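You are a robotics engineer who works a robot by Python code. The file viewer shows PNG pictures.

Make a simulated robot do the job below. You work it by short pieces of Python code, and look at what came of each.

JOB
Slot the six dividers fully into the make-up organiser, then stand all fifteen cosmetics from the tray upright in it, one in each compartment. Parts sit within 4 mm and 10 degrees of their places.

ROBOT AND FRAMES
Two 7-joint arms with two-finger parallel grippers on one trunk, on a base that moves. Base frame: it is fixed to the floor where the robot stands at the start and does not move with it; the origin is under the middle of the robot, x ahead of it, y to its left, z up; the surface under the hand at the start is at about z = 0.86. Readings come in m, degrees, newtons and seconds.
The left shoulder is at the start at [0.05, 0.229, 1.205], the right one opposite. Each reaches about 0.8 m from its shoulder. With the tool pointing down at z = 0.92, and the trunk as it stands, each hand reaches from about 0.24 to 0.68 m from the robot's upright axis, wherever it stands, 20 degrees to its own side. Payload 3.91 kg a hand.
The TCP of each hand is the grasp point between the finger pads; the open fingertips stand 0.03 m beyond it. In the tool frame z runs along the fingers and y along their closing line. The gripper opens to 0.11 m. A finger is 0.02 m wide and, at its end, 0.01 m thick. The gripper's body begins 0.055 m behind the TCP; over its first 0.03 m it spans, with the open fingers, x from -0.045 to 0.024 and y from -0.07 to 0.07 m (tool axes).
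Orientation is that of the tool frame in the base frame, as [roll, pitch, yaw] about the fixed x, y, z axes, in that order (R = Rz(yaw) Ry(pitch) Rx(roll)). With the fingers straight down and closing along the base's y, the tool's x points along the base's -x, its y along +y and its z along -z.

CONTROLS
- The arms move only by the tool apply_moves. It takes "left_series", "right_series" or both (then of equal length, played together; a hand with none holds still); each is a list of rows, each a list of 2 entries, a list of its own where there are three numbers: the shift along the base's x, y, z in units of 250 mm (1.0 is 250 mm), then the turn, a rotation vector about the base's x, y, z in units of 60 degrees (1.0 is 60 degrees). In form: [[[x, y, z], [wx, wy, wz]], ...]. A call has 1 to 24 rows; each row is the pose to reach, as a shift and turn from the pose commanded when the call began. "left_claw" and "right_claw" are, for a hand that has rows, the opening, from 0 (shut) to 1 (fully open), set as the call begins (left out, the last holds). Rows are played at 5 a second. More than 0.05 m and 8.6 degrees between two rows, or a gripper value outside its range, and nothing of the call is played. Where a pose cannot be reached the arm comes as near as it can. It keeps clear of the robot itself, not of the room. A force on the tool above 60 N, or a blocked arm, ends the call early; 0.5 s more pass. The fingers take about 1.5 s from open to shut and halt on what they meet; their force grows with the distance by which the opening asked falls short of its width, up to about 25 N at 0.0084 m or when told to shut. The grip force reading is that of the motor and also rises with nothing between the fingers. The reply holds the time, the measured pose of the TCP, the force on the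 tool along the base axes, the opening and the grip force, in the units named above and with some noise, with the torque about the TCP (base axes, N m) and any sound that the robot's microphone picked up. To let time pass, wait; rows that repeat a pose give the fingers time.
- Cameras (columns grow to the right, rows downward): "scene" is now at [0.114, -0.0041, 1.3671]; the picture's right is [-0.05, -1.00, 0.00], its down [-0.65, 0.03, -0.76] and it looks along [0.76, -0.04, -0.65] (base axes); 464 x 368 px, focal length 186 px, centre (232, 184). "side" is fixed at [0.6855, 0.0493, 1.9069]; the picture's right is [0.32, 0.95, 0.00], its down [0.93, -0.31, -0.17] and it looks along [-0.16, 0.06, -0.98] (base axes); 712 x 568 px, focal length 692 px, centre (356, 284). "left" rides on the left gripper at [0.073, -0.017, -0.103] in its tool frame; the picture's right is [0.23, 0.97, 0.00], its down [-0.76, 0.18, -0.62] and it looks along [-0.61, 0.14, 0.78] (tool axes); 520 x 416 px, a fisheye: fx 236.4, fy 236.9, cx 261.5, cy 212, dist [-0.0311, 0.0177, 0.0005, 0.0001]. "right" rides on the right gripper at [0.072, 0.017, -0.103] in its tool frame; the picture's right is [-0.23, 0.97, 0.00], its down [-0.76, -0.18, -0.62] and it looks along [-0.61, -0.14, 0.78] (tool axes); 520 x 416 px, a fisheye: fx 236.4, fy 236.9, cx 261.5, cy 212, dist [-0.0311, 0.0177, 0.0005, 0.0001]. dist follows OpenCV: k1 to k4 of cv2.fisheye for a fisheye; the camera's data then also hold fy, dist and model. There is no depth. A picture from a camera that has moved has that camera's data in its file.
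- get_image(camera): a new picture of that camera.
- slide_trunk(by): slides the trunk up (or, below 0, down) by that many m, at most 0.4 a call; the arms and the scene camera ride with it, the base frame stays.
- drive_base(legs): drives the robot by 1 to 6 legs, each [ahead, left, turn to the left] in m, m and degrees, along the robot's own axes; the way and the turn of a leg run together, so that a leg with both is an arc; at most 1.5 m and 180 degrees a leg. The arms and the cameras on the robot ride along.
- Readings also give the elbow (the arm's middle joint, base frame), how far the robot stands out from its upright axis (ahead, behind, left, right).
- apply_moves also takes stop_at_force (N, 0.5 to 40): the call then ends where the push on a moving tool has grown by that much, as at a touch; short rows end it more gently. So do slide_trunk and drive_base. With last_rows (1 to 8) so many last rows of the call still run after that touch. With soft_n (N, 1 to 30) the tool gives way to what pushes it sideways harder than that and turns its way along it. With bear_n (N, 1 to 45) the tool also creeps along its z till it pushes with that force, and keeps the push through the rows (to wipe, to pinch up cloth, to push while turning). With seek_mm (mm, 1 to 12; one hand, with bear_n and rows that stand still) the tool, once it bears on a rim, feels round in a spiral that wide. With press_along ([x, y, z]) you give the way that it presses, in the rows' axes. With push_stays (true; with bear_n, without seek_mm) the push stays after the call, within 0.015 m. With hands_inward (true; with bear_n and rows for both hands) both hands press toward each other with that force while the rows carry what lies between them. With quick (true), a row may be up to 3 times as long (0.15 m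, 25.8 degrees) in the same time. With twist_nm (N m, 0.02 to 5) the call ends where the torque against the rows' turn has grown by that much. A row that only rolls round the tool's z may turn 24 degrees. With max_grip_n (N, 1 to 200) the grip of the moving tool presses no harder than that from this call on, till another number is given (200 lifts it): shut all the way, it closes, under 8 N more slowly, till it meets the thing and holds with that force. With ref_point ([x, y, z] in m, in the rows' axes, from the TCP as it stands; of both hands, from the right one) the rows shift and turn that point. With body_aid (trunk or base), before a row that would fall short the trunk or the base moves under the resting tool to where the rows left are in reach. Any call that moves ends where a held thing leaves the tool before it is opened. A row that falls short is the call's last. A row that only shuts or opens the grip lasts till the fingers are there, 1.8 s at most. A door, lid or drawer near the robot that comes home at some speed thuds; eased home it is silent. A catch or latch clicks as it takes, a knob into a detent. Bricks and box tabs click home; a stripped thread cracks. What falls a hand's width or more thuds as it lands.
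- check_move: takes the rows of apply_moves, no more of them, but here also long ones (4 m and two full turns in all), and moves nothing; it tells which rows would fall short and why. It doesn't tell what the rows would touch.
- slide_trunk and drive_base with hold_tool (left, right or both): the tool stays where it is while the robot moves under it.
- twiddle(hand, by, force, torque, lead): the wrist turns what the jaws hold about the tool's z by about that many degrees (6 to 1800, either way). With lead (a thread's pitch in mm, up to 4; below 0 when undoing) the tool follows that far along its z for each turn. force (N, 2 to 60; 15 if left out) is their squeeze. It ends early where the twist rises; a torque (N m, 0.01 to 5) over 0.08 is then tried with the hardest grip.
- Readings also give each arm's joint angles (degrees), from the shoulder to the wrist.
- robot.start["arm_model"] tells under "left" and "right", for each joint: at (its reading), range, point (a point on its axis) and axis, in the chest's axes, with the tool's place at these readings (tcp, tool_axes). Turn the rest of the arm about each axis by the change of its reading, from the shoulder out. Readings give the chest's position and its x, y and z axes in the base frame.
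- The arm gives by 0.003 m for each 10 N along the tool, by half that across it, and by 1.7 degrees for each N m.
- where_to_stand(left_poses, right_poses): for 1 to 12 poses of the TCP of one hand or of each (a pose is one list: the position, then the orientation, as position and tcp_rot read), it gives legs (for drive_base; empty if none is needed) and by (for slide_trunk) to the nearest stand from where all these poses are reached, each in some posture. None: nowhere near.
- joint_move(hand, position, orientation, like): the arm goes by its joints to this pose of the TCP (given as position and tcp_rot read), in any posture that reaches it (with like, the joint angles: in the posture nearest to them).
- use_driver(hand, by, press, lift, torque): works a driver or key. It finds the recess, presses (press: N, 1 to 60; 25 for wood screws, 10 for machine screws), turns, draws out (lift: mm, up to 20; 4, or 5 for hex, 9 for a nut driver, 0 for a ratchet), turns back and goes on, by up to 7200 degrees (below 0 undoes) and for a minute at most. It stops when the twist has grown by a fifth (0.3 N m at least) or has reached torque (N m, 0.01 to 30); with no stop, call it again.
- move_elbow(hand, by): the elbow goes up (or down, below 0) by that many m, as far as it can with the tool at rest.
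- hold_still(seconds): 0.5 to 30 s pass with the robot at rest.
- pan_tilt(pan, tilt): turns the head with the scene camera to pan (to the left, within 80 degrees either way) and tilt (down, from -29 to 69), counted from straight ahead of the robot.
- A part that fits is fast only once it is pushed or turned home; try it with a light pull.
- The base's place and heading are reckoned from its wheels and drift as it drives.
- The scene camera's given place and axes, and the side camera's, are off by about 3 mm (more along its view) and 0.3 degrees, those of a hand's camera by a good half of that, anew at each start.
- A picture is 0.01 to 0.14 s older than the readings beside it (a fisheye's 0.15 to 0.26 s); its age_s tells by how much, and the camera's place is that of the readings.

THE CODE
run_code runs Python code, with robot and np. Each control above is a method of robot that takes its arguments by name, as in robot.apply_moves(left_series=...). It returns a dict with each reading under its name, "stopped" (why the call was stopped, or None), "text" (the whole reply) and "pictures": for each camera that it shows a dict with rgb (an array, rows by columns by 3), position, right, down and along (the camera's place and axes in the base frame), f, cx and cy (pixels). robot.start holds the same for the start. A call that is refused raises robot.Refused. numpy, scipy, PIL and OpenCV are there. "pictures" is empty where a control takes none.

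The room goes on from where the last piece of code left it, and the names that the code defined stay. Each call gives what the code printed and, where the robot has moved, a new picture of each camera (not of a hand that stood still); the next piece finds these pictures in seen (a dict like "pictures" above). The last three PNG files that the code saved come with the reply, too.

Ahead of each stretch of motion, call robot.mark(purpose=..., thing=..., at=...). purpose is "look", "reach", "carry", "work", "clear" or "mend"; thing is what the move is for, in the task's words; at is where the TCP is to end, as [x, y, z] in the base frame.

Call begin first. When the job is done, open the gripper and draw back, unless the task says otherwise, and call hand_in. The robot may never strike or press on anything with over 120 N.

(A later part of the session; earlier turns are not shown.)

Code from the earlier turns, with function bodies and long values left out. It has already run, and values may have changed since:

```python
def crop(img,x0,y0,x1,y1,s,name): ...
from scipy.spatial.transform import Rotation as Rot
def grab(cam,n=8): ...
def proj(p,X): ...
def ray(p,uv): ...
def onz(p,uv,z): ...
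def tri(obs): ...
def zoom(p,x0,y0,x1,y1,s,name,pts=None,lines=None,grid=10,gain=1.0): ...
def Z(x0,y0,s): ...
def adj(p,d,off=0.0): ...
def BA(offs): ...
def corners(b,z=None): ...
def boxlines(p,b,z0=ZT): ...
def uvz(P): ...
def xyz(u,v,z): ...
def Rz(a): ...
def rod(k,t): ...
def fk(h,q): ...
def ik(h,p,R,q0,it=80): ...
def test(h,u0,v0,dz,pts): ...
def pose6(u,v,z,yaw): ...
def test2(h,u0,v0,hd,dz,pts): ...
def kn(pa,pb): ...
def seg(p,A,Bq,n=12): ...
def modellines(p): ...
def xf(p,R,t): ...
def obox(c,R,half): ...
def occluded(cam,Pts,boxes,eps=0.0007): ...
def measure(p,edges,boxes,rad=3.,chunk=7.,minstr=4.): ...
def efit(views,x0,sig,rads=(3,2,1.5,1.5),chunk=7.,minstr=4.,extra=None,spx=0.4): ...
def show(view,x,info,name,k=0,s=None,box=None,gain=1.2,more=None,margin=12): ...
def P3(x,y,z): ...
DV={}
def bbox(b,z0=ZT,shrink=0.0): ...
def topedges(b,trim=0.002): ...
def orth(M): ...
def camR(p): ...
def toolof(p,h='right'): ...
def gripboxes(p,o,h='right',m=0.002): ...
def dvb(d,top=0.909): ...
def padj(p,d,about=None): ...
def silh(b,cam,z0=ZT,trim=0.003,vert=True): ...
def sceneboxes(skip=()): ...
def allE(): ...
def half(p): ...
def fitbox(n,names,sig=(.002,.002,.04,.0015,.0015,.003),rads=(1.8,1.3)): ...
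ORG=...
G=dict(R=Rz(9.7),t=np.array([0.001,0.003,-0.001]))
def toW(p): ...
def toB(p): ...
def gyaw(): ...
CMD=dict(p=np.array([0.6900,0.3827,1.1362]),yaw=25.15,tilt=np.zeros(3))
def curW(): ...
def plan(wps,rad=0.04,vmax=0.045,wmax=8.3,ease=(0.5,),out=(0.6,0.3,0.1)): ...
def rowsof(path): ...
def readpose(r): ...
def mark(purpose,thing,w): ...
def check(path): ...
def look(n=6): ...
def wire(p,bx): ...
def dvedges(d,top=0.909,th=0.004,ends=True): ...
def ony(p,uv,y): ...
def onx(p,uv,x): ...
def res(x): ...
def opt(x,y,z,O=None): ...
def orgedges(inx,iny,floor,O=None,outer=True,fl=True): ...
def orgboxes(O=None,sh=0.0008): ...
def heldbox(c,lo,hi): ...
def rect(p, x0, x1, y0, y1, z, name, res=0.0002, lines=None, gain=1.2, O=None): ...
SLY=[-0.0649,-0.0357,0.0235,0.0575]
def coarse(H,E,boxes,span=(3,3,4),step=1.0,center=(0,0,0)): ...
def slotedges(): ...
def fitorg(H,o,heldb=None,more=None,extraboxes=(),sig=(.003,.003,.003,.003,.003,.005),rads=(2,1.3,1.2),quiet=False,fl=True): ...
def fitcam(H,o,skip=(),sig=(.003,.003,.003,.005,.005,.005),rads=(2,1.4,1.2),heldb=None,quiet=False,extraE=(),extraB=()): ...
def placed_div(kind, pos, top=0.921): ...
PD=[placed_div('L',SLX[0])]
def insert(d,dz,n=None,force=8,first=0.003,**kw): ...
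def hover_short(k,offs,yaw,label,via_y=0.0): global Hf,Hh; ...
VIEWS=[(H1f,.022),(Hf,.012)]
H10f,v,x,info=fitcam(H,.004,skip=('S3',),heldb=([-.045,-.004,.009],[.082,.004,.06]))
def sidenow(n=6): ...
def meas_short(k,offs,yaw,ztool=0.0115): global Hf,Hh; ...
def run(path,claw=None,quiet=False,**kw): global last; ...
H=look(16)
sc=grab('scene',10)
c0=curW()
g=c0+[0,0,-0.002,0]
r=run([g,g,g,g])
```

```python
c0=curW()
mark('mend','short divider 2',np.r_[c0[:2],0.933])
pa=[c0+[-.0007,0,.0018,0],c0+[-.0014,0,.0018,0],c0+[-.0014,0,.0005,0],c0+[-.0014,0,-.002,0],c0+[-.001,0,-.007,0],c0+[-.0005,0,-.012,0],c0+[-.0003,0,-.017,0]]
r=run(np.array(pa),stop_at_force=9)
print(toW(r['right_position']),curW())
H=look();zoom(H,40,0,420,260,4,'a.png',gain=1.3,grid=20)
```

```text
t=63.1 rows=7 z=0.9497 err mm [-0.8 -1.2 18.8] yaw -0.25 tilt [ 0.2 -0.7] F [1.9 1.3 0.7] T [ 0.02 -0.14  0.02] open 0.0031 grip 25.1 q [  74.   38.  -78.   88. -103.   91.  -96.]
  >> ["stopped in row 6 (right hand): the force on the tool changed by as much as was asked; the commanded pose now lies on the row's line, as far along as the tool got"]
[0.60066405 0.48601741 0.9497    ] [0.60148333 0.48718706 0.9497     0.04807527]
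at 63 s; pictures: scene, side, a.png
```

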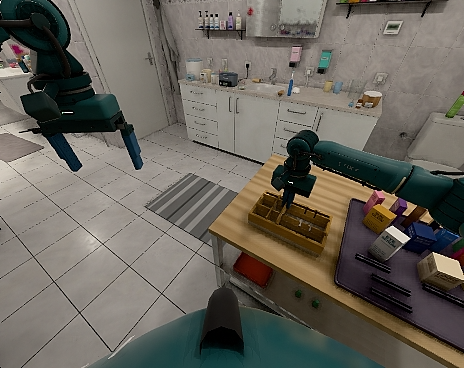

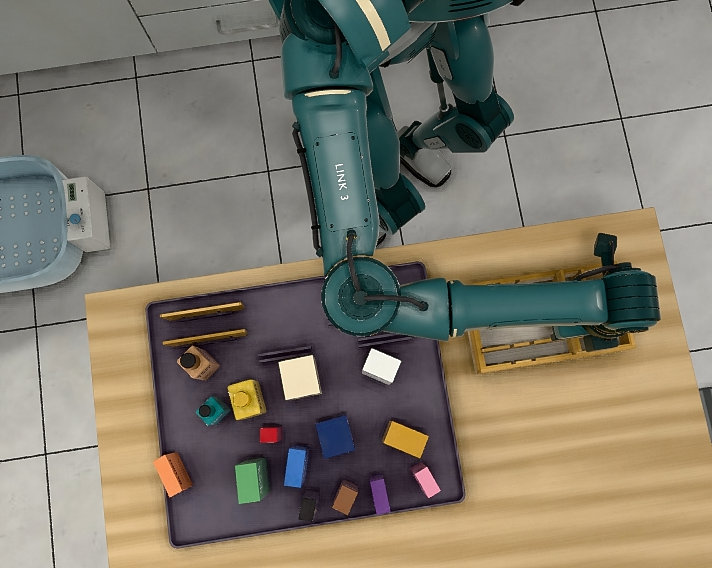

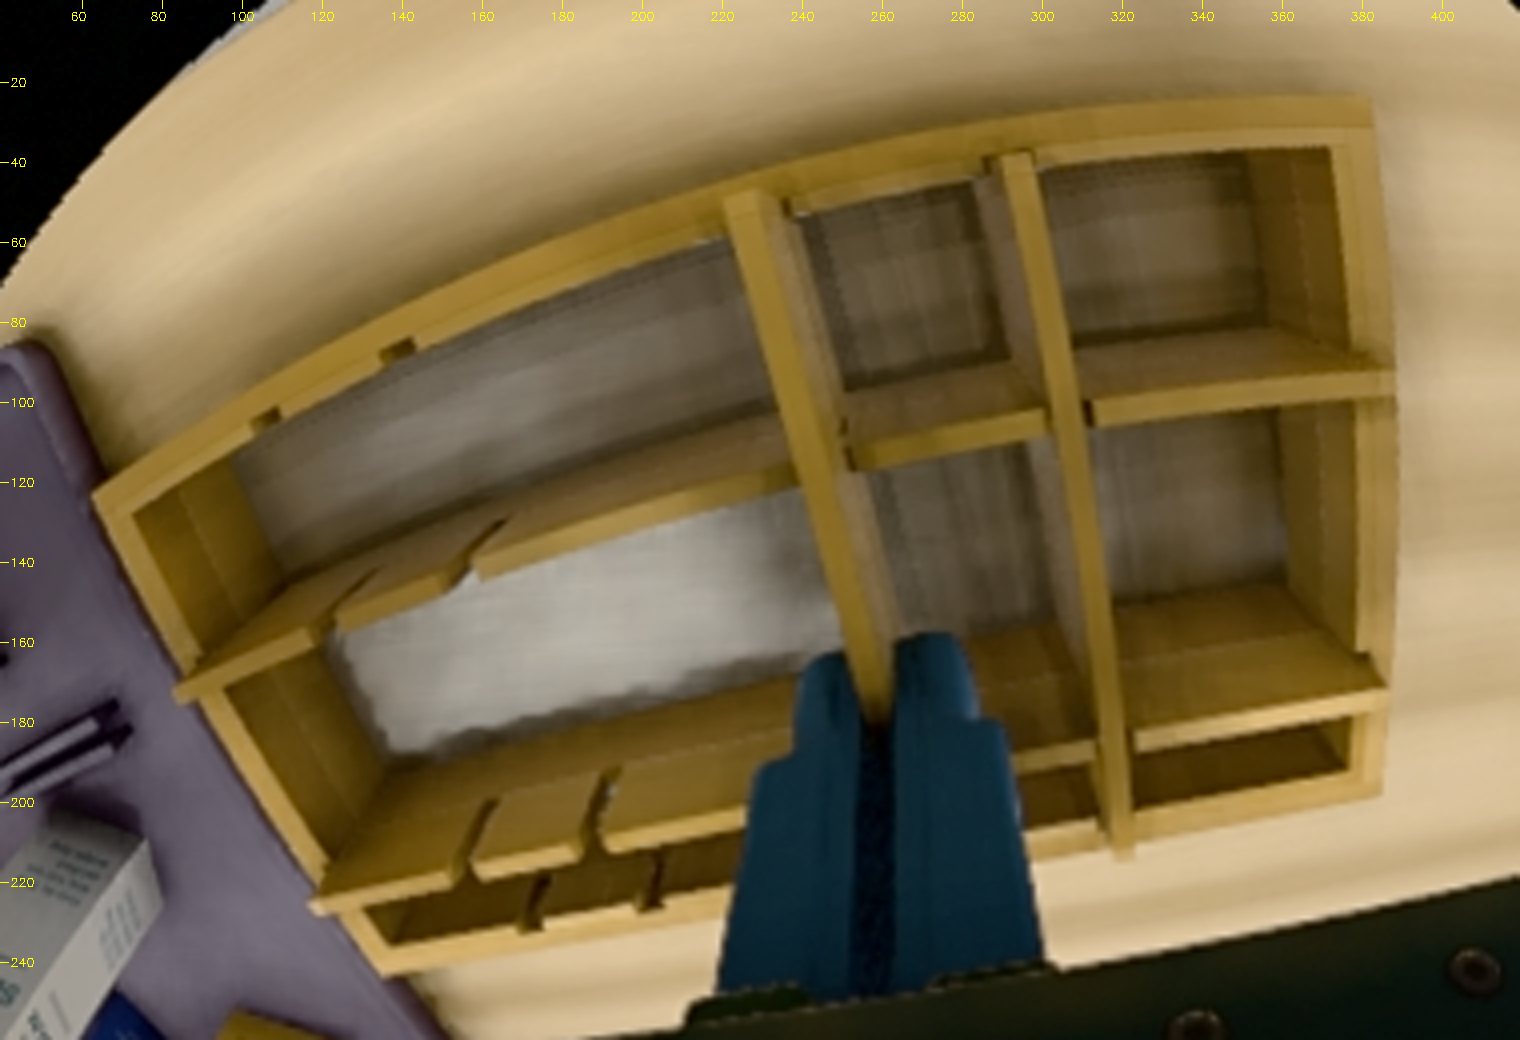

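```python
sn=sidenow(20)
zt=0.9497-0.013
Ls=[seg(sn,*e) for e in topedges(ORG,0)]
ear=[opt(.0596,.0235+s*.002,z) for s,z in[(-1,zt),(1,zt),(1,zt-.027),(-1,zt-.027),(-1,zt)]]
zoom(sn,555,325,610,365,24,'a.png',gain=1.3,grid=5)
zoom(sn,555,325,610,365,24,'b.png',gain=1.3,grid=5,lines=Ls+[(proj(sn,ear),(255,0,255))])
A=H10f['rgb'][30:190,205:290];Bq=look(12)['rgb'][30:190,205:290]
im=np.concatenate([A,Bq],1);zoom(im,0,0,170,160,8,'c.png',gain=1.5)
```

```text
at 63 s; pictures: a.png, b.png, c.png
```

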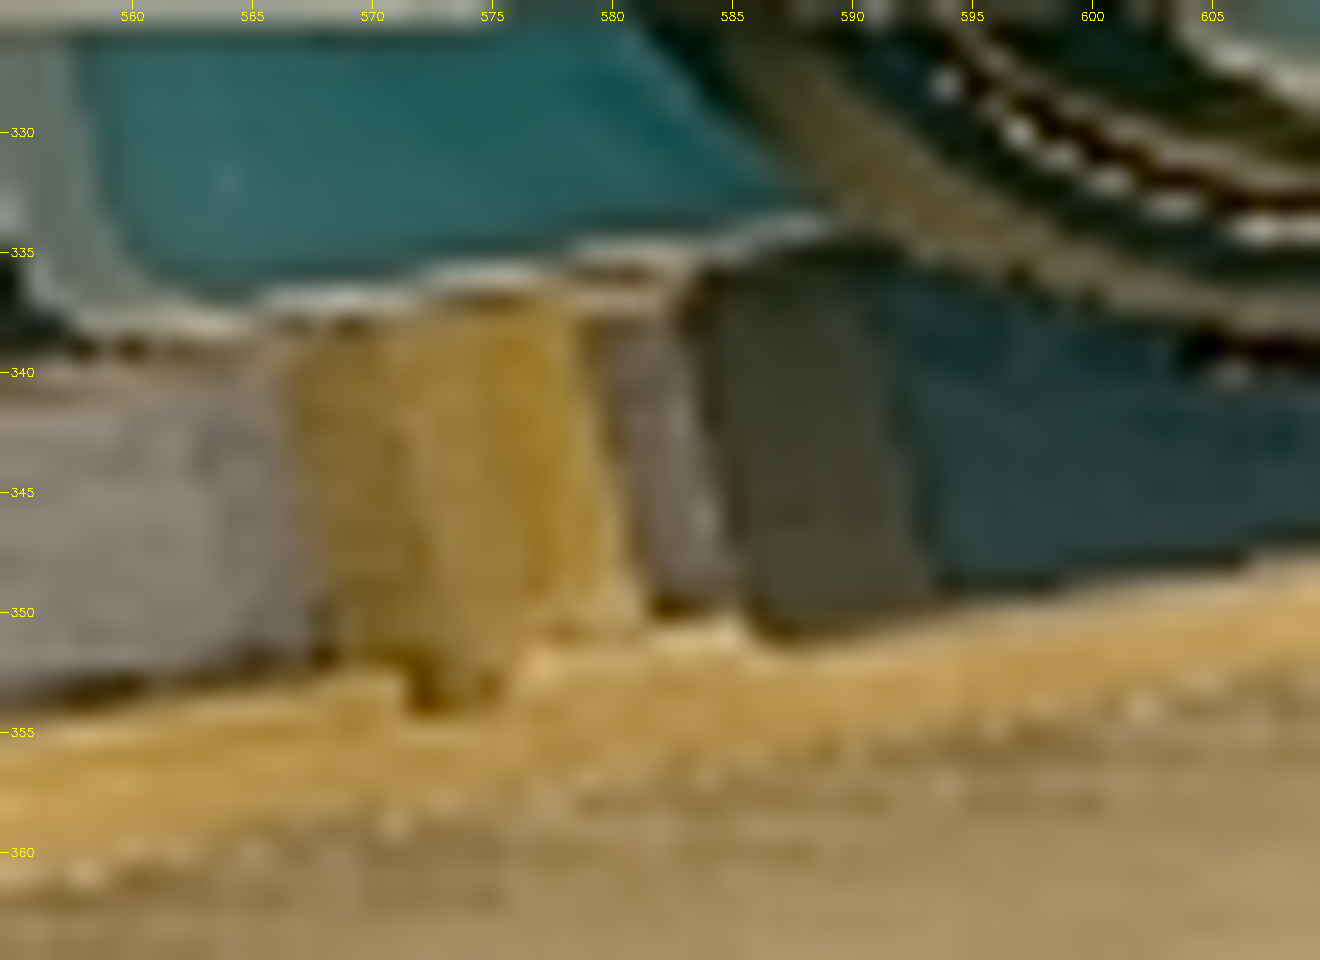

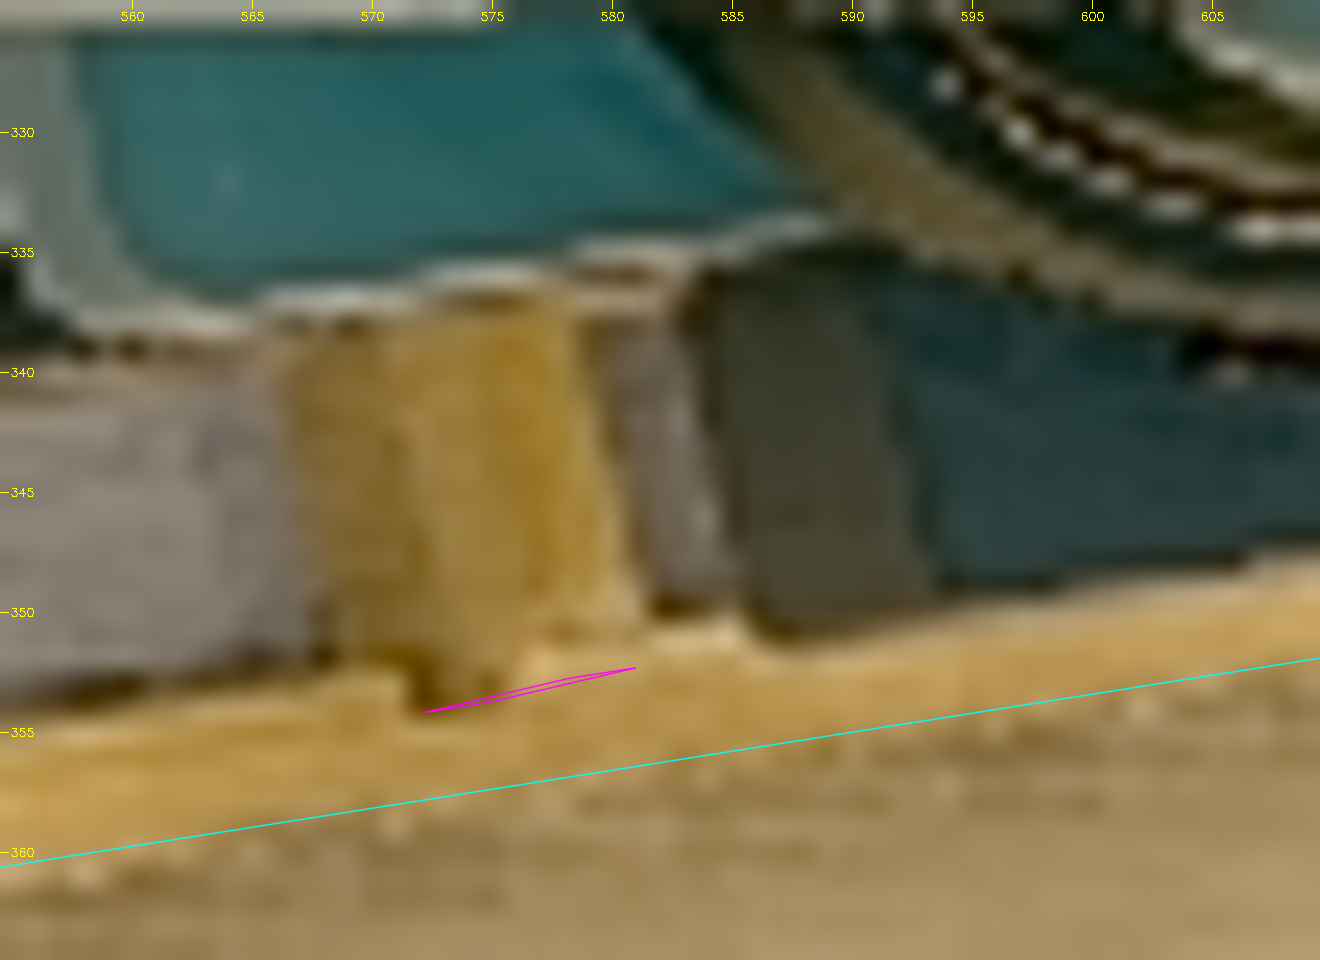

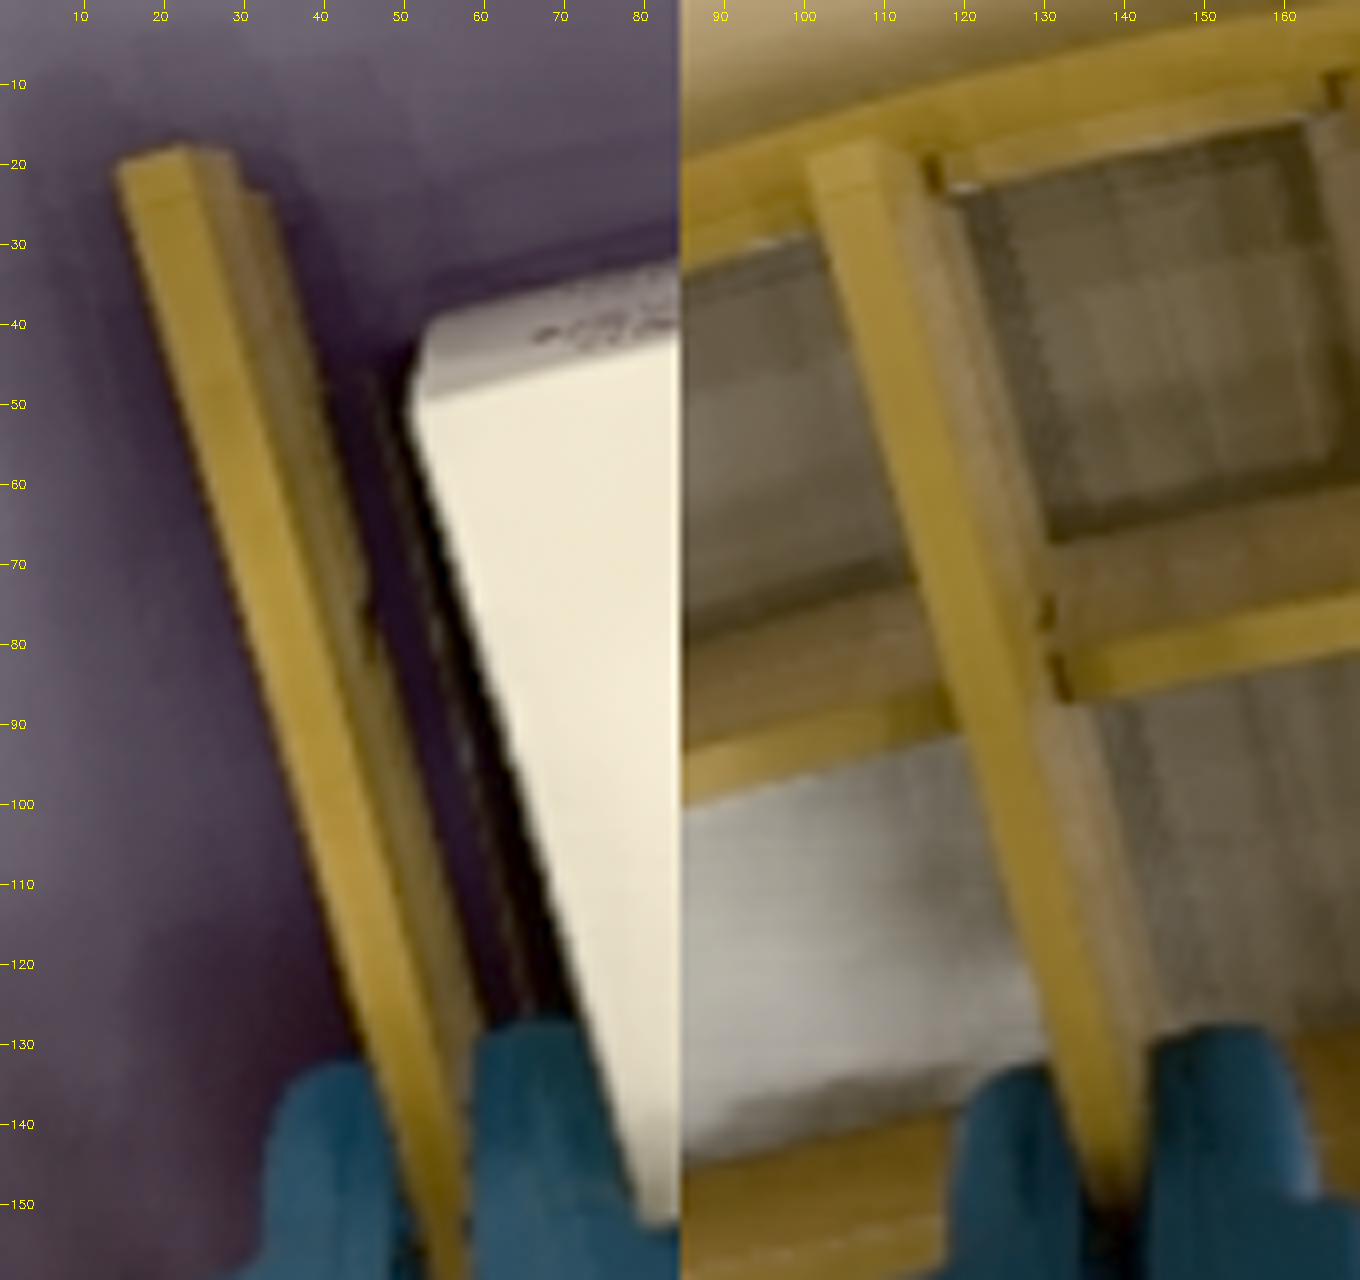

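```python
CMD['p']=toB([0.6004,curW()[1],curW()[2]])
CMD['tilt']=np.zeros(3)    # W-frame rotation vector in degrees
def rowsof(path):
    rows=[]
    Rc=Rot.from_rotvec(np.radians(CMD['tilt']))*Rot.from_euler('z',CMD['yaw']+gyaw(),degrees=True)
    for w in path:
        d=toB(w[:3])-CMD['p'];a=w[3]-gyaw()-CMD['yaw']
        tl=np.r_[w[4:6],0] if len(w)>4 else np.zeros(3)
        if not np.any(tl) and not np.any(CMD['tilt']): rv=np.array([0,0,a])
        else:
            rv=np.degrees((Rot.from_rotvec(np.radians(tl))*Rot.from_euler('z',w[3],degrees=True)*Rc.inv()).as_rotvec())
            if abs(a)>170 and np.sign(rv[2])!=np.sign(a): n=np.linalg.norm(rv);rv=rv/n*(n-360)
            rv=G['R'].T@rv
        rows.append([[float(v) for v in d/0.25],[float(v) for v in rv/60]])
    return rows
_run0=run
def run(path,claw=None,**kw):
    path=np.array(path,float)
    r=_run0(path,claw,**kw)
    CMD['tilt']=np.r_[path[-1][4:6],0] if path.shape[1]>4 else np.zeros(3)
    return r
c0=curW();piv=c0[:3]+[.040,0,-.040]
def about(th,dx,dz):
    Rr=Rot.from_euler('y',th,degrees=True).as_matrix()
    return np.r_[piv+Rr@(c0[:3]-piv)+[dx*1e-3,0,dz*1e-3],c0[3],0,th]
pa=np.array([about(.8,0,.7),about(1.5,0,.7),about(1.5,0,-1),about(1.7,0,-4),about(2.0,.3,-8),about(2.1,.5,-13),about(2.1,.5,-17),about(2.1,.5,-20.5)])
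print(np.round(pa,4))
mark('mend','short divider 2',pa[-1])
r=run(pa,stop_at_force=9)
H=look();zoom(H,40,0,420,260,4,'a.png',gain=1.3,grid=20)
```

```text
[[0.601  0.4872 0.951  0.0481 0.     0.8   ]
 [0.6015 0.4872 0.9514 0.0481 0.     1.5   ]
 [0.6015 0.4872 0.9497 0.0481 0.     1.5   ]
 [0.6016 0.4872 0.9469 0.0481 0.     1.7   ]
 [0.6021 0.4872 0.9431 0.0481 0.     2.    ]
 [0.6024 0.4872 0.9381 0.0481 0.     2.1   ]
 [0.6024 0.4872 0.9341 0.0481 0.     2.1   ]
 [0.6024 0.4872 0.9306 0.0481 0.     2.1   ]]
t=65.0 rows=8 z=0.9329 err mm [ 0.3 -1.1  2.3] yaw -0.35 tilt [0.01 2.2 ] F [ 4.6 -1.   6.1] T [-0.    0.18  0.02] open 0.0028 grip 25.1 q [  73.   38.  -78.   85. -102.   90.  -99.]
at 65 s; pictures: scene, right, side, a.png
```

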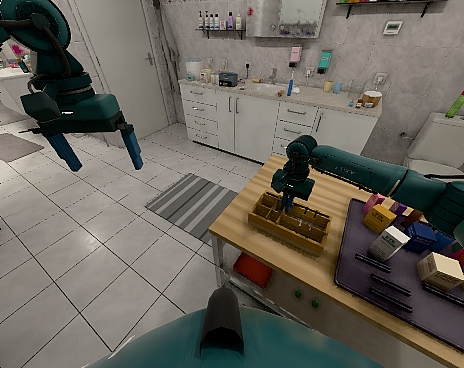

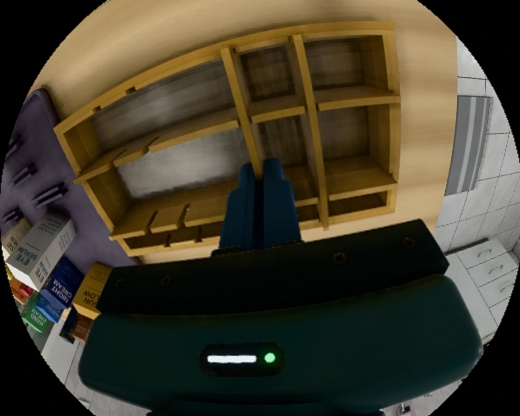

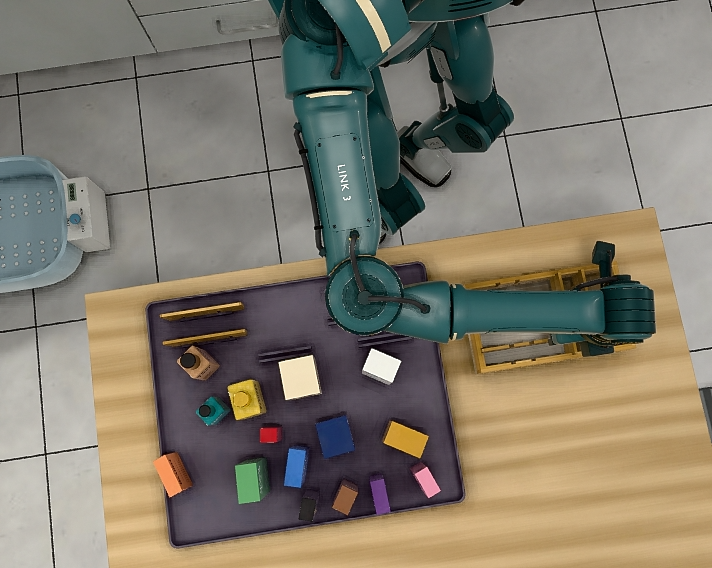

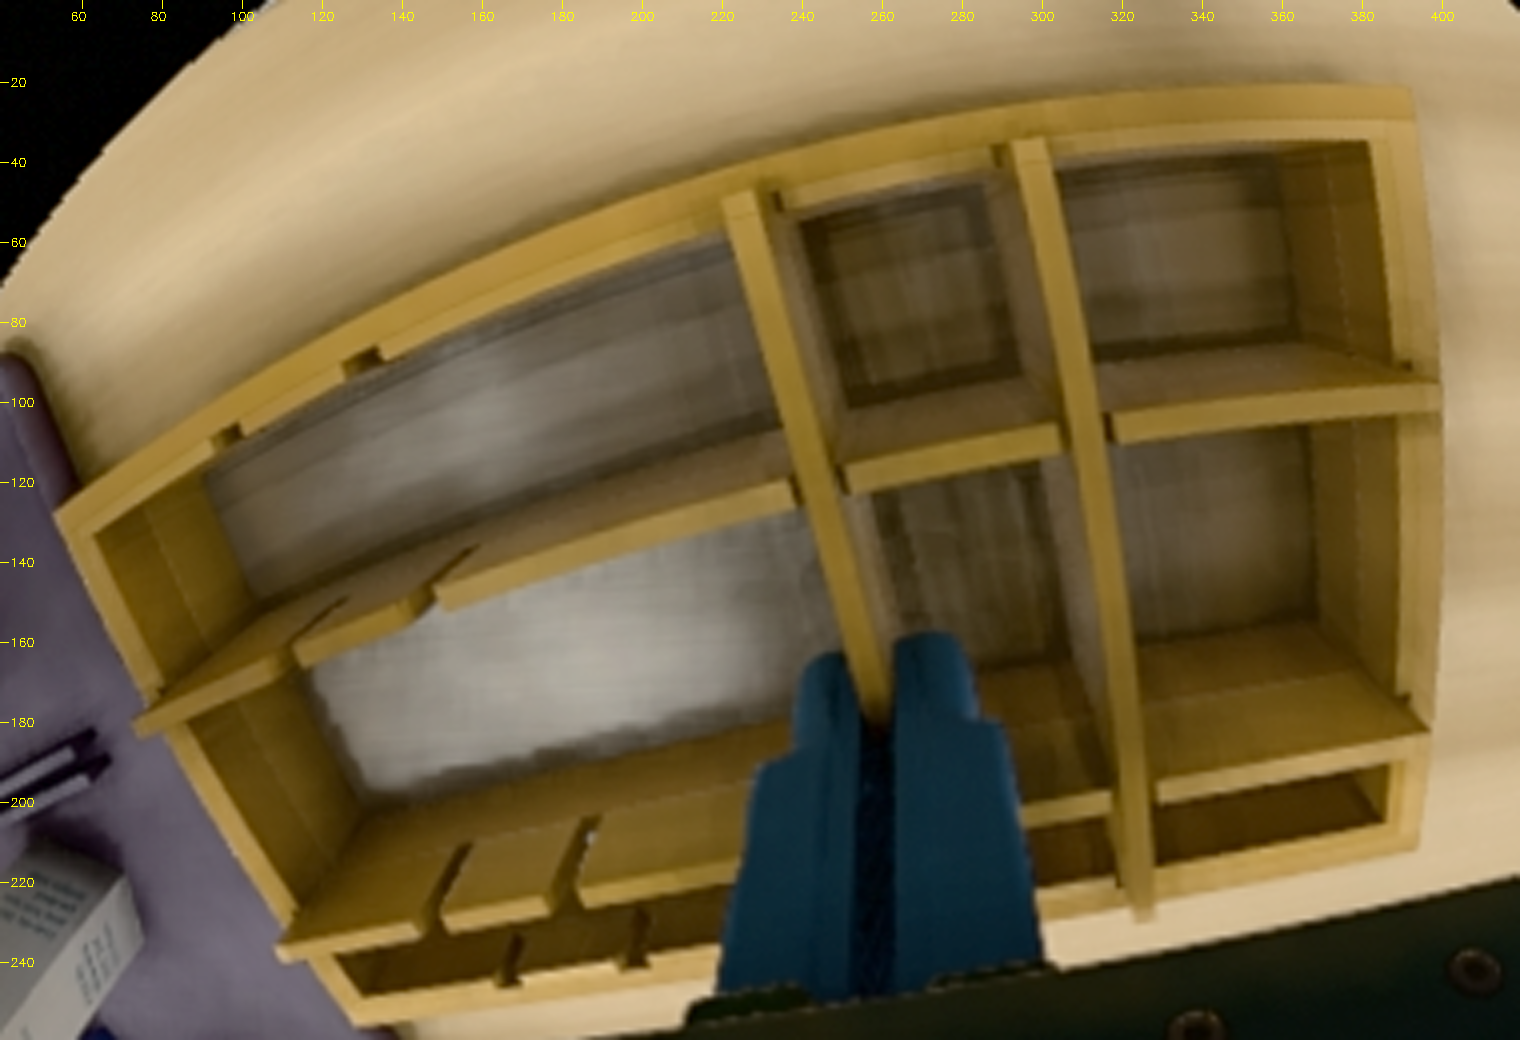

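```python
PD.append(placed_div('S',SLY[2]))
c0=curW()
mark('clear','short divider 2',c0+[0,0,.05,0])
r=run([np.r_[c0,0,2.1]],claw=0.012)
g=np.array([DV['S2'][0],DV['S2'][1]+0.010-0.0005,0.9235,-90])
mark('reach','short divider 3',g)
pa=plan([[c0[0],c0[1],1.0,c0[3]],[0.545,0.2,1.005,-62],[g[0],g[1]+.0,0.995,-90],g],rad=0.035,out=(0.6,0.4,0.25,0.08));print(np.round(pa,3))
r=run(pa)
assert not r['stopped'] and np.linalg.norm(r['right_wrist_force'])<3
r=run([g],claw=0.0)
H=look();H11f,v,x,info=fitcam(H,.004,skip=('S2',),heldb=([-.072,-.004,.009],[.055,.004,.06]))
show(v,x,info,'a.png',box=(100,0,520,270),more=[(seg(H11f,*e),(255,0,255)) for e in dvedges(DV['S2'],0.9075)])
```

```text
t=65.9 rows=1 z=0.9327 err mm [ 0.1 -1.3  2.1] yaw -0.35 tilt [-0.09  2.2 ] F [-0.3  0.4  0. ] T [-0.02 -0.03  0.01] open 0.0118 grip 0.1 q [  73.   38.  -78.   85. -102.   90.  -99.]
[[ 6.0200e-01  4.8700e-01  9.5200e-01  4.8000e-02]
 [ 6.0100e-01  4.7800e-01  9.9200e-01 -1.9340e+00]
 [ 5.9300e-01  4.4200e-01  1.0010e+00 -9.6730e+00]
 [ 5.8600e-01  4.0600e-01  1.0010e+00 -1.7509e+01]
 [ 5.7900e-01  3.7000e-01  1.0020e+00 -2.5344e+01]
 [ 5.7200e-01  3.3300e-01  1.0030e+00 -3.3179e+01]
 [ 5.6400e-01  2.9700e-01  1.0030e+00 -4.1014e+01]
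 [ 5.5700e-01  2.6100e-01  1.0040e+00 -4.8849e+01]
 [ 5.5000e-01  2.2400e-01  1.0050e+00 -5.6684e+01]
 [ 5.4500e-01  1.8300e-01  1.0040e+00 -6.3938e+01]
 [ 5.4200e-01  1.4000e-01  1.0020e+00 -6.9373e+01]
 [ 5.4000e-01  9.8000e-02  1.0000e+00 -7.4605e+01]
 [ 5.3900e-01  5.5000e-02  9.9900e-01 -7.9838e+01]
 [ 5.3700e-01  1.3000e-02  9.9700e-01 -8.5071e+01]
 [ 5.3500e-01 -2.3000e-02  9.7900e-01 -8.9527e+01]
 [ 5.3500e-01 -2.7000e-02  9.5500e-01 -9.0000e+01]
 [ 5.3500e-01 -2.7000e-02  9.3800e-01 -9.0000e+01]
 [ 5.3500e-01 -2.7000e-02  9.2700e-01 -9.0000e+01]
 [ 5.3500e-01 -2.7000e-02  9.2400e-01 -9.0000e+01]]
t=70.3 rows=19 z=0.9225 err mm [-1.1 -2.2 -1. ] yaw 0.00 tilt [0.2 0. ] F [0.3 0.1 0.3] T [ 0.01  0.01 -0.01] open 0.0118 grip 0.1 q [ 68. 123. -98. 111. -88.  62. -68.]
t=70.8 rows=1 z=0.9225 err mm [-1.1 -2.2 -1. ] yaw -0.20 tilt [ 0.2 -0. ] F [-0.6  0.2 -0.5] T [-0.02  0.01 -0.02] open 0.0028 grip 25.2 q [ 68. 123. -98. 111. -88.  62. -68.]
cam adj [ 1.3 -1.  -0.6] [ 0.03 -0.04  0.12] n 50 rms 0.23 | tcp [ 0.5361 -0.027   0.9235] tcp-cmd [ 1.1 -0.2 -0. ] rot [ 0.36 -0.29 -0.05]
at 71 s; pictures: scene, right, side, a.png
```

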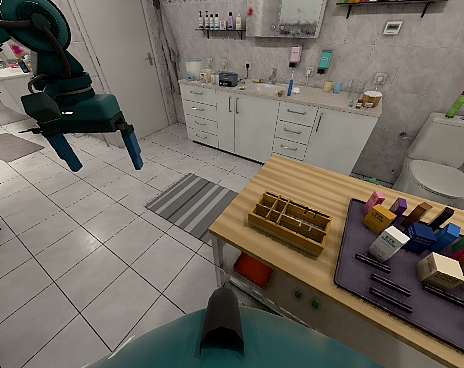

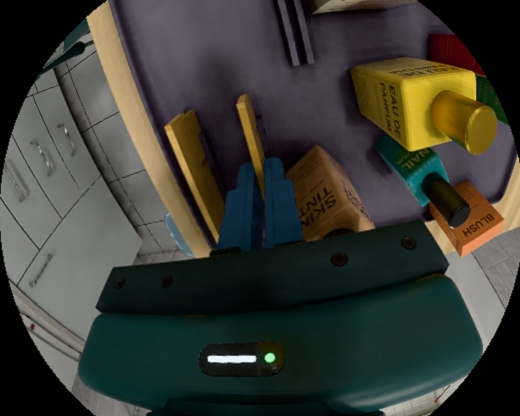

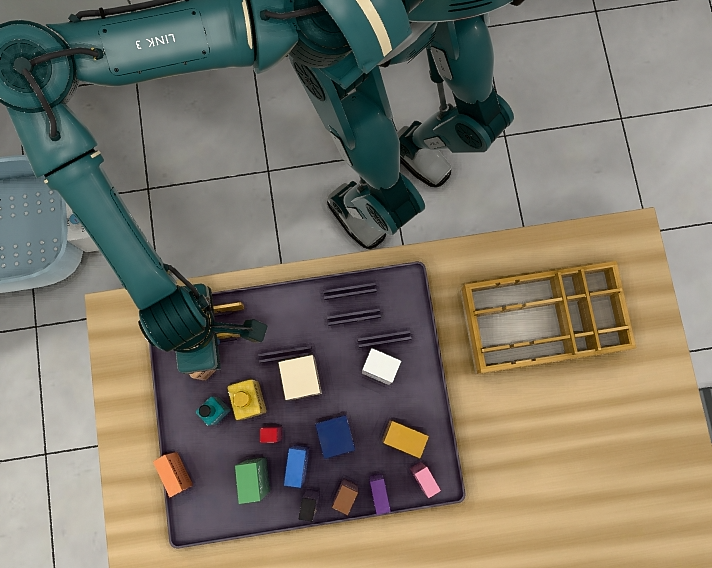

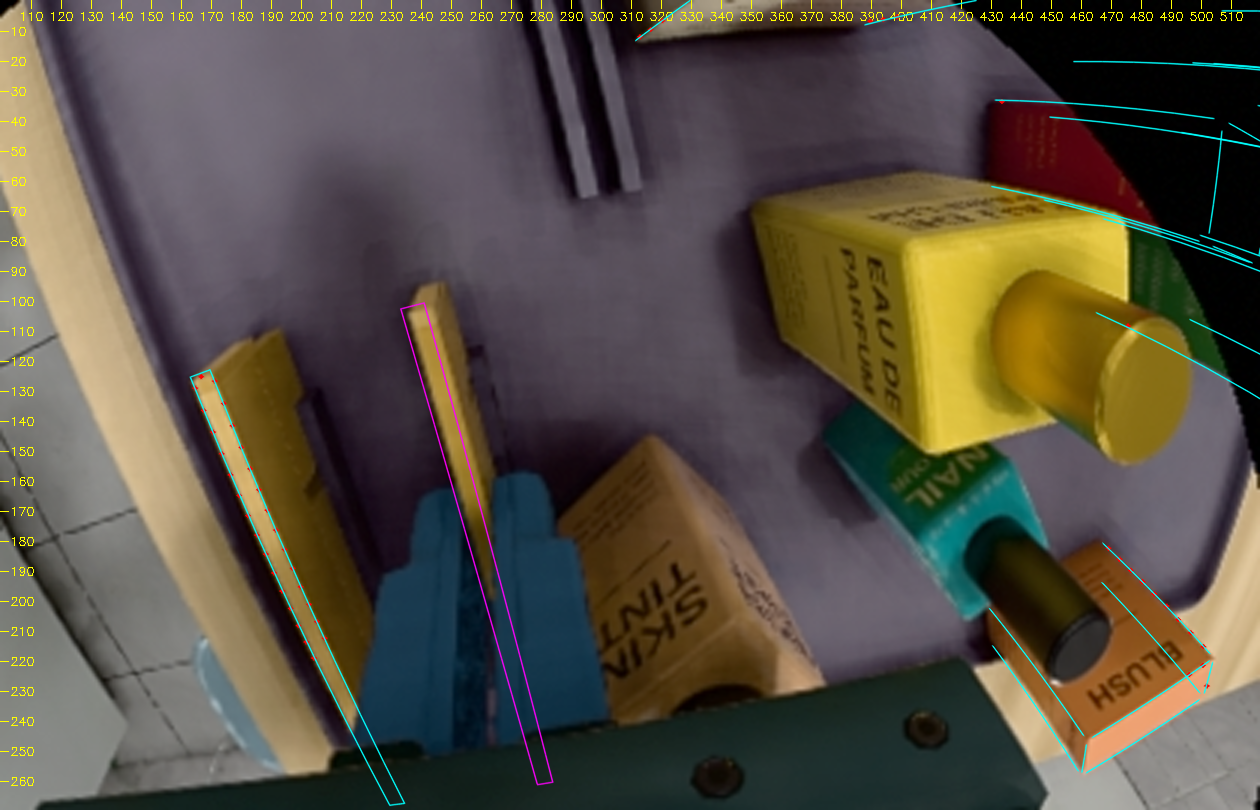

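```python
del DV['S2'];VIEWS.append((H11f,.004))
c0=curW();k=1;offs=0.0094;yaw=-180
g=np.r_[opt(offs-.0008,SLY[k]+.0006,0.987),yaw+np.degrees(ORG[2])-.3]
mark('carry','short divider 3',np.r_[g[:2],0.937])
pa=plan([[c0[0],c0[1],1.005,-90],[0.54,0.2,1.02,-130],[g[0],g[1],1.008,g[3]],g],rad=0.035,ease=(0.4,),out=(0.6,0.25,0.04));print(np.round(pa,3))
r=run(pa)
meas_short(k,offs,yaw,0.016)
```

```text
[[ 5.35000e-01 -2.70000e-02  9.41000e-01 -9.00000e+01]
 [ 5.35000e-01 -2.50000e-02  9.84000e-01 -9.03190e+01]
 [ 5.36000e-01  8.00000e-03  1.00700e+00 -9.61490e+01]
 [ 5.37000e-01  5.10000e-02  1.01000e+00 -1.03789e+02]
 [ 5.38000e-01  9.50000e-02  1.01300e+00 -1.11429e+02]
 [ 5.39000e-01  1.38000e-01  1.01600e+00 -1.19070e+02]
 [ 5.40000e-01  1.81000e-01  1.01900e+00 -1.26790e+02]
 [ 5.45000e-01  2.22000e-01  1.01900e+00 -1.34802e+02]
 [ 5.53000e-01  2.58000e-01  1.01700e+00 -1.42814e+02]
 [ 5.61000e-01  2.94000e-01  1.01500e+00 -1.50826e+02]
 [ 5.69000e-01  3.31000e-01  1.01300e+00 -1.58837e+02]
 [ 5.77000e-01  3.67000e-01  1.01100e+00 -1.66849e+02]
 [ 5.86000e-01  4.03000e-01  1.00900e+00 -1.74861e+02]
 [ 5.90000e-01  4.24000e-01  9.99000e-01 -1.79502e+02]
 [ 5.91000e-01  4.28000e-01  9.89000e-01 -1.80245e+02]
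 [ 5.91000e-01  4.28000e-01  9.87000e-01 -1.80252e+02]]
t=74.3 rows=16 z=0.9866 err mm [-2.1 -0.6 -0.4] yaw 0.15 tilt [-0.  -0.1] F [-0.1  0.6  0.3] T [ 0.03 -0.    0.01] open 0.0029 grip 25.0 q [  70.   48.  -68.  101. -102.   99.   84.]
cam adj [ 0.  -0.6  1.9] [-0.04 -0.08  0.14] n 191 rms 0.22 | tcp [0.59   0.4265 0.9899] tcp-cmd [-1.2 -1.3  2.9] rot [-0.2  -0.19  0.28]
tcp in organiser frame mm [  7.44 -36.43] slot y -35.7 tool rot [-0.2  -0.19 -0.02]
at 74 s; pictures: scene, right, side, a.png, b.png
```

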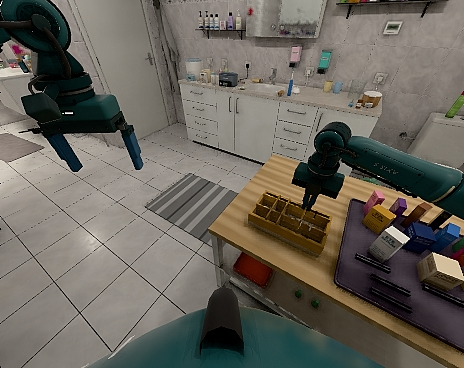

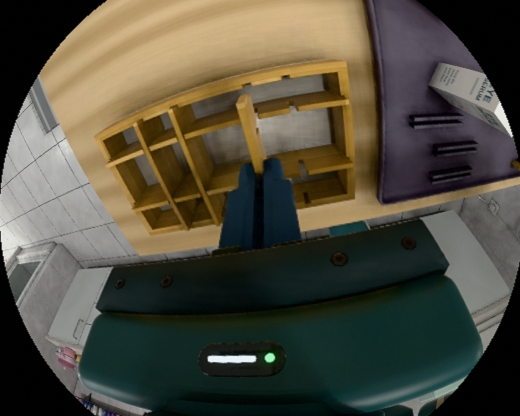

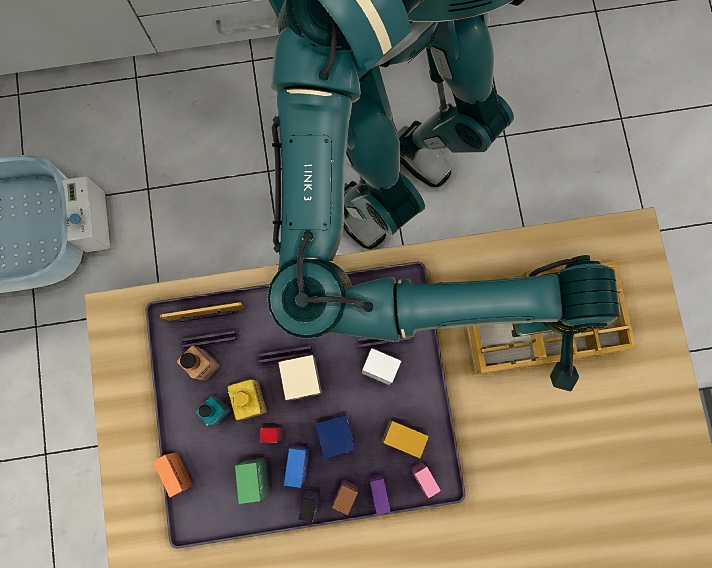

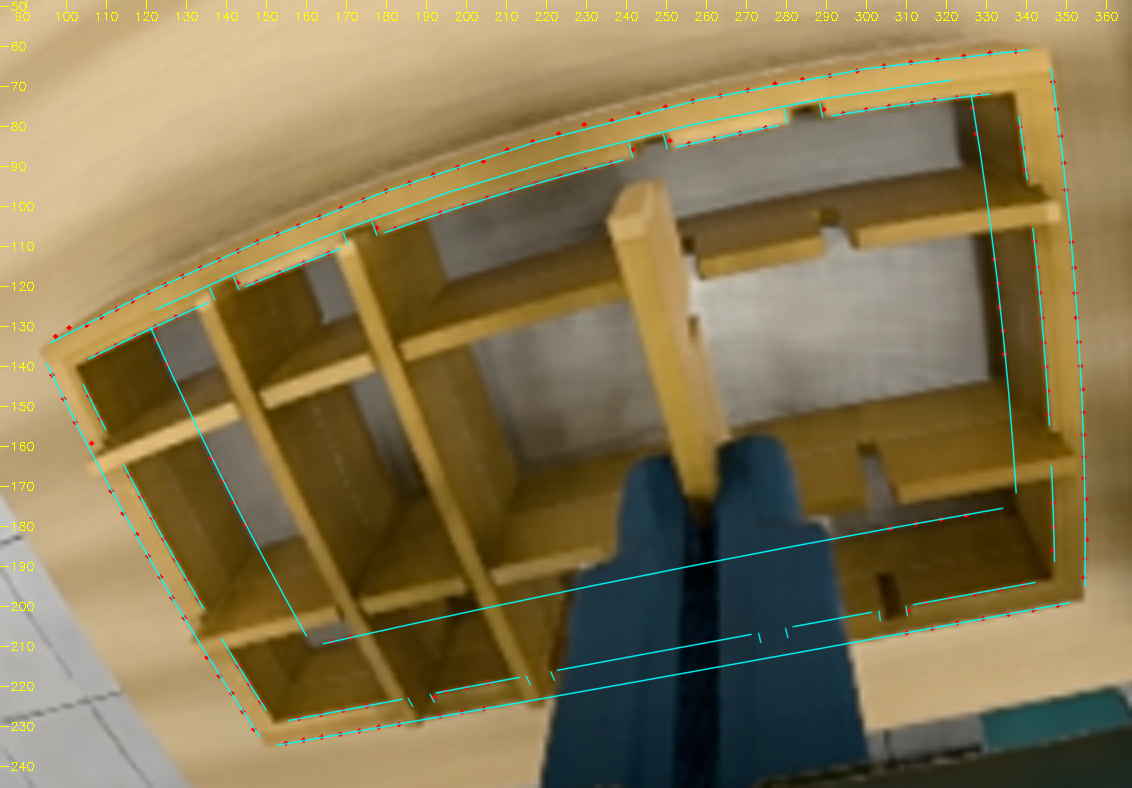

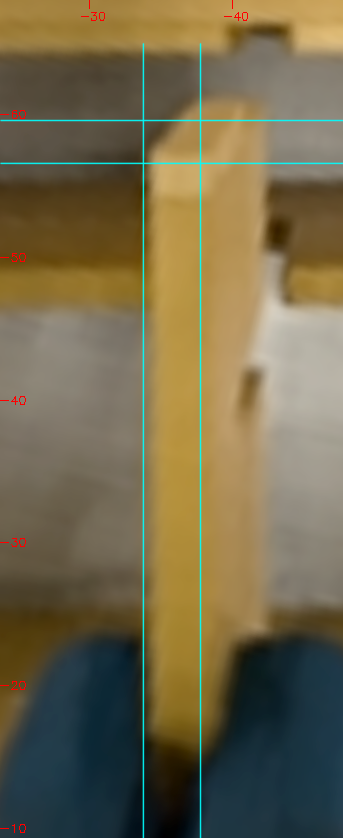

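```python
def stage1(d,z):
    c0=curW();d=np.array([d[0],d[1],0,d[2]],float);a=c0+d-[0,0,.002,0];b=c0+d;b[2]=z
    n=int(np.ceil((a[2]-z)/.005));pa=[a]+list(np.linspace(a,b,n+1)[1:])+[b,b]
    r=run(pa,stop_at_force=6);print('mean F',np.round(G['R']@r.get('right_mean force',r['right_wrist_force']),2));return r
r=stage1([0.0020,0.0005,0],0.9575)
meas_short(k,offs,yaw,0.016)
```

```text
t=76.2 rows=9 z=0.9564 err mm [-1.9  0.  -1.1] yaw 0.15 tilt [-0.1 -0.1] F [-0.1 -0.8  0.3] T [ 0.   -0.01  0.  ] open 0.0029 grip 25.2 q [  68.   48.  -70.  100. -104.   95.   83.]
mean F [-0.69 -0.09  0.22]
cam adj [ 1.3  0.1 -1.8] [ 0.01 -0.11  0.03] n 171 rms 0.24 | tcp [0.5925 0.4272 0.9564] tcp-cmd [-0.6 -1.1 -1.1] rot [-0.24 -0.24  0.25]
tcp in organiser frame mm [  9.98 -35.74] slot y -35.7 tool rot [-0.24 -0.24 -0.05]
at 76 s; pictures: scene, right, side, a.png, b.png
```

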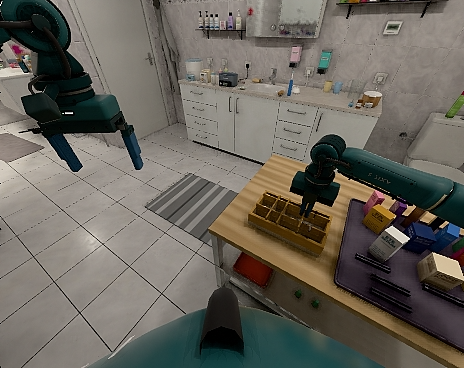

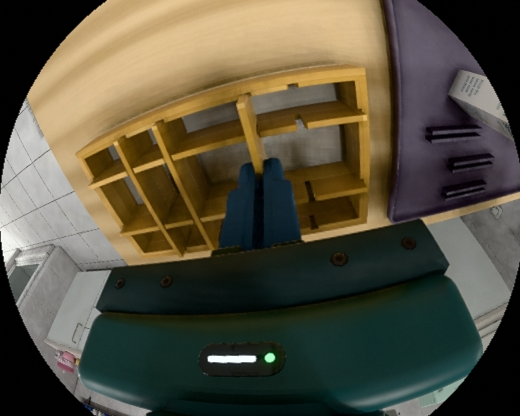

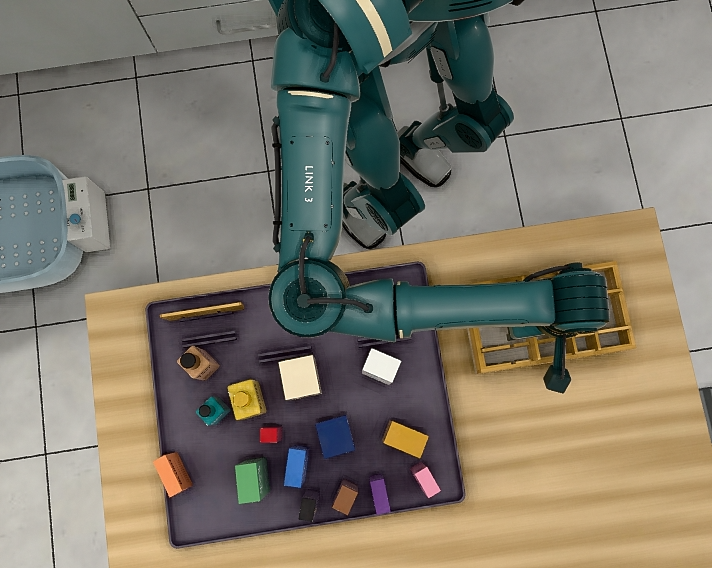

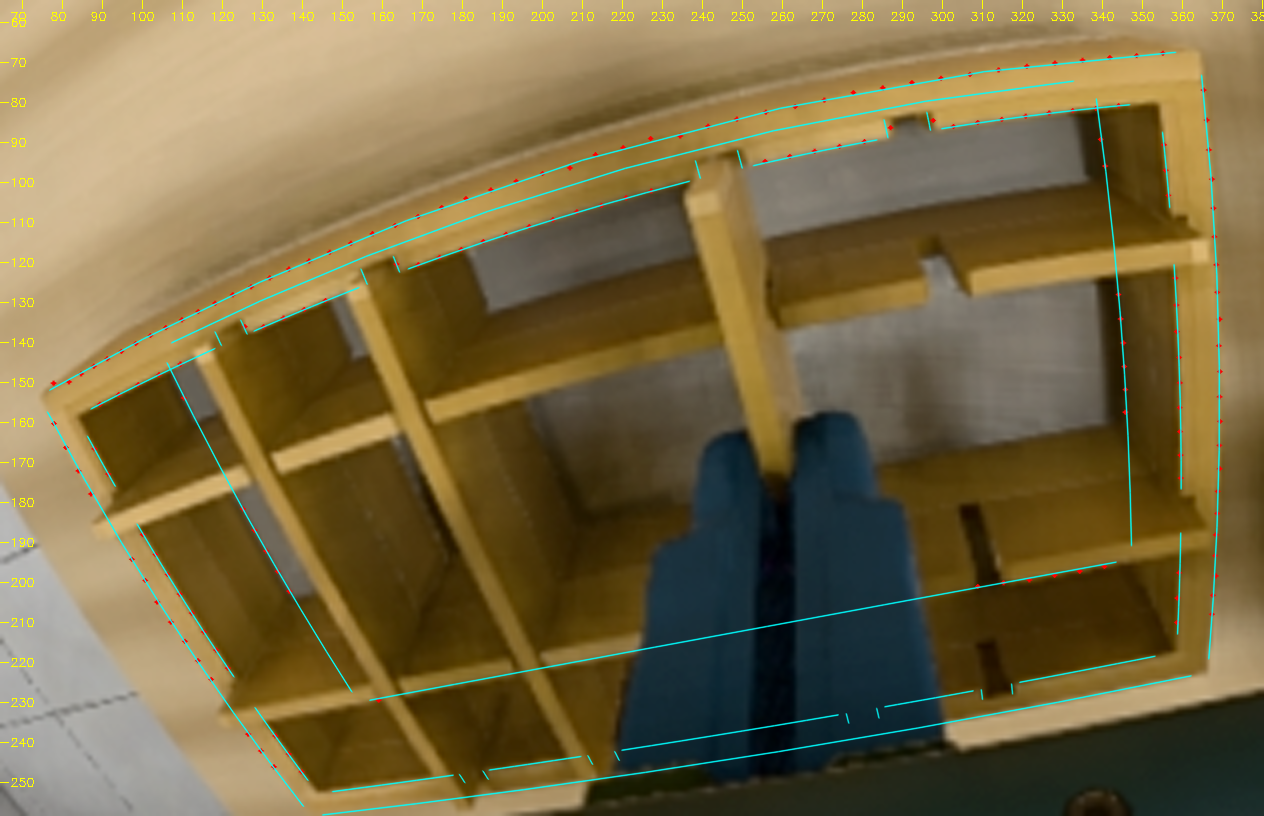

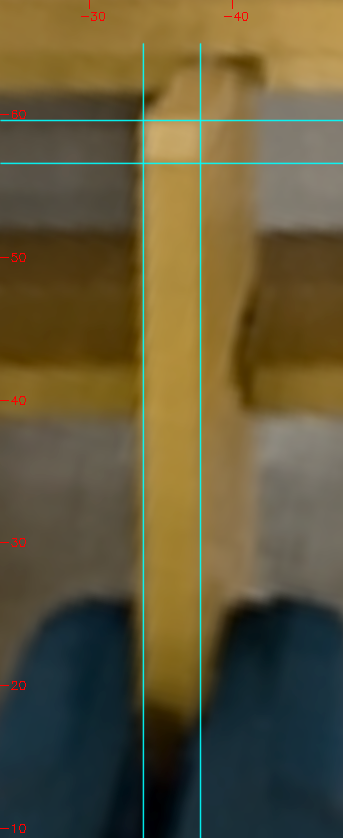

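```python
def stage2(d,zend,slow=0.006):
    c0=curW();a=c0+[d[0],d[1],0,d[2]]
    pa=[a-[0,0,dz,0] for dz in np.arange(.001,slow+.0001,.0017)]
    b=a.copy();b[2]=zend;n=int(np.ceil((pa[-1][2]-zend)/.005));pa+=list(np.linspace(pa[-1],b,n+1)[1:])
    return run(pa,stop_at_force=7)
r=stage2([-0.00035,0,0],0.9355)
H=look();zoom(H,40,30,420,270,4,'a.png',gain=1.3,grid=20)
```

```text
t=78.6 rows=8 z=0.9359 err mm [-1.6 -1.4  0.4] yaw 0.15 tilt [-0.1 -0.2] F [-1.5 -1.3  0.4] T [ 0.   -0.02  0.03] open 0.0029 grip 24.8 q [  66.   48.  -71.   99. -106.   93.   83.]
  >> ["stopped in row 8 (right hand): the force on the tool changed by as much as was asked; the commanded pose now lies on the row's line, as far along as the tool got"]
at 79 s; pictures: scene, right, side, a.png
```

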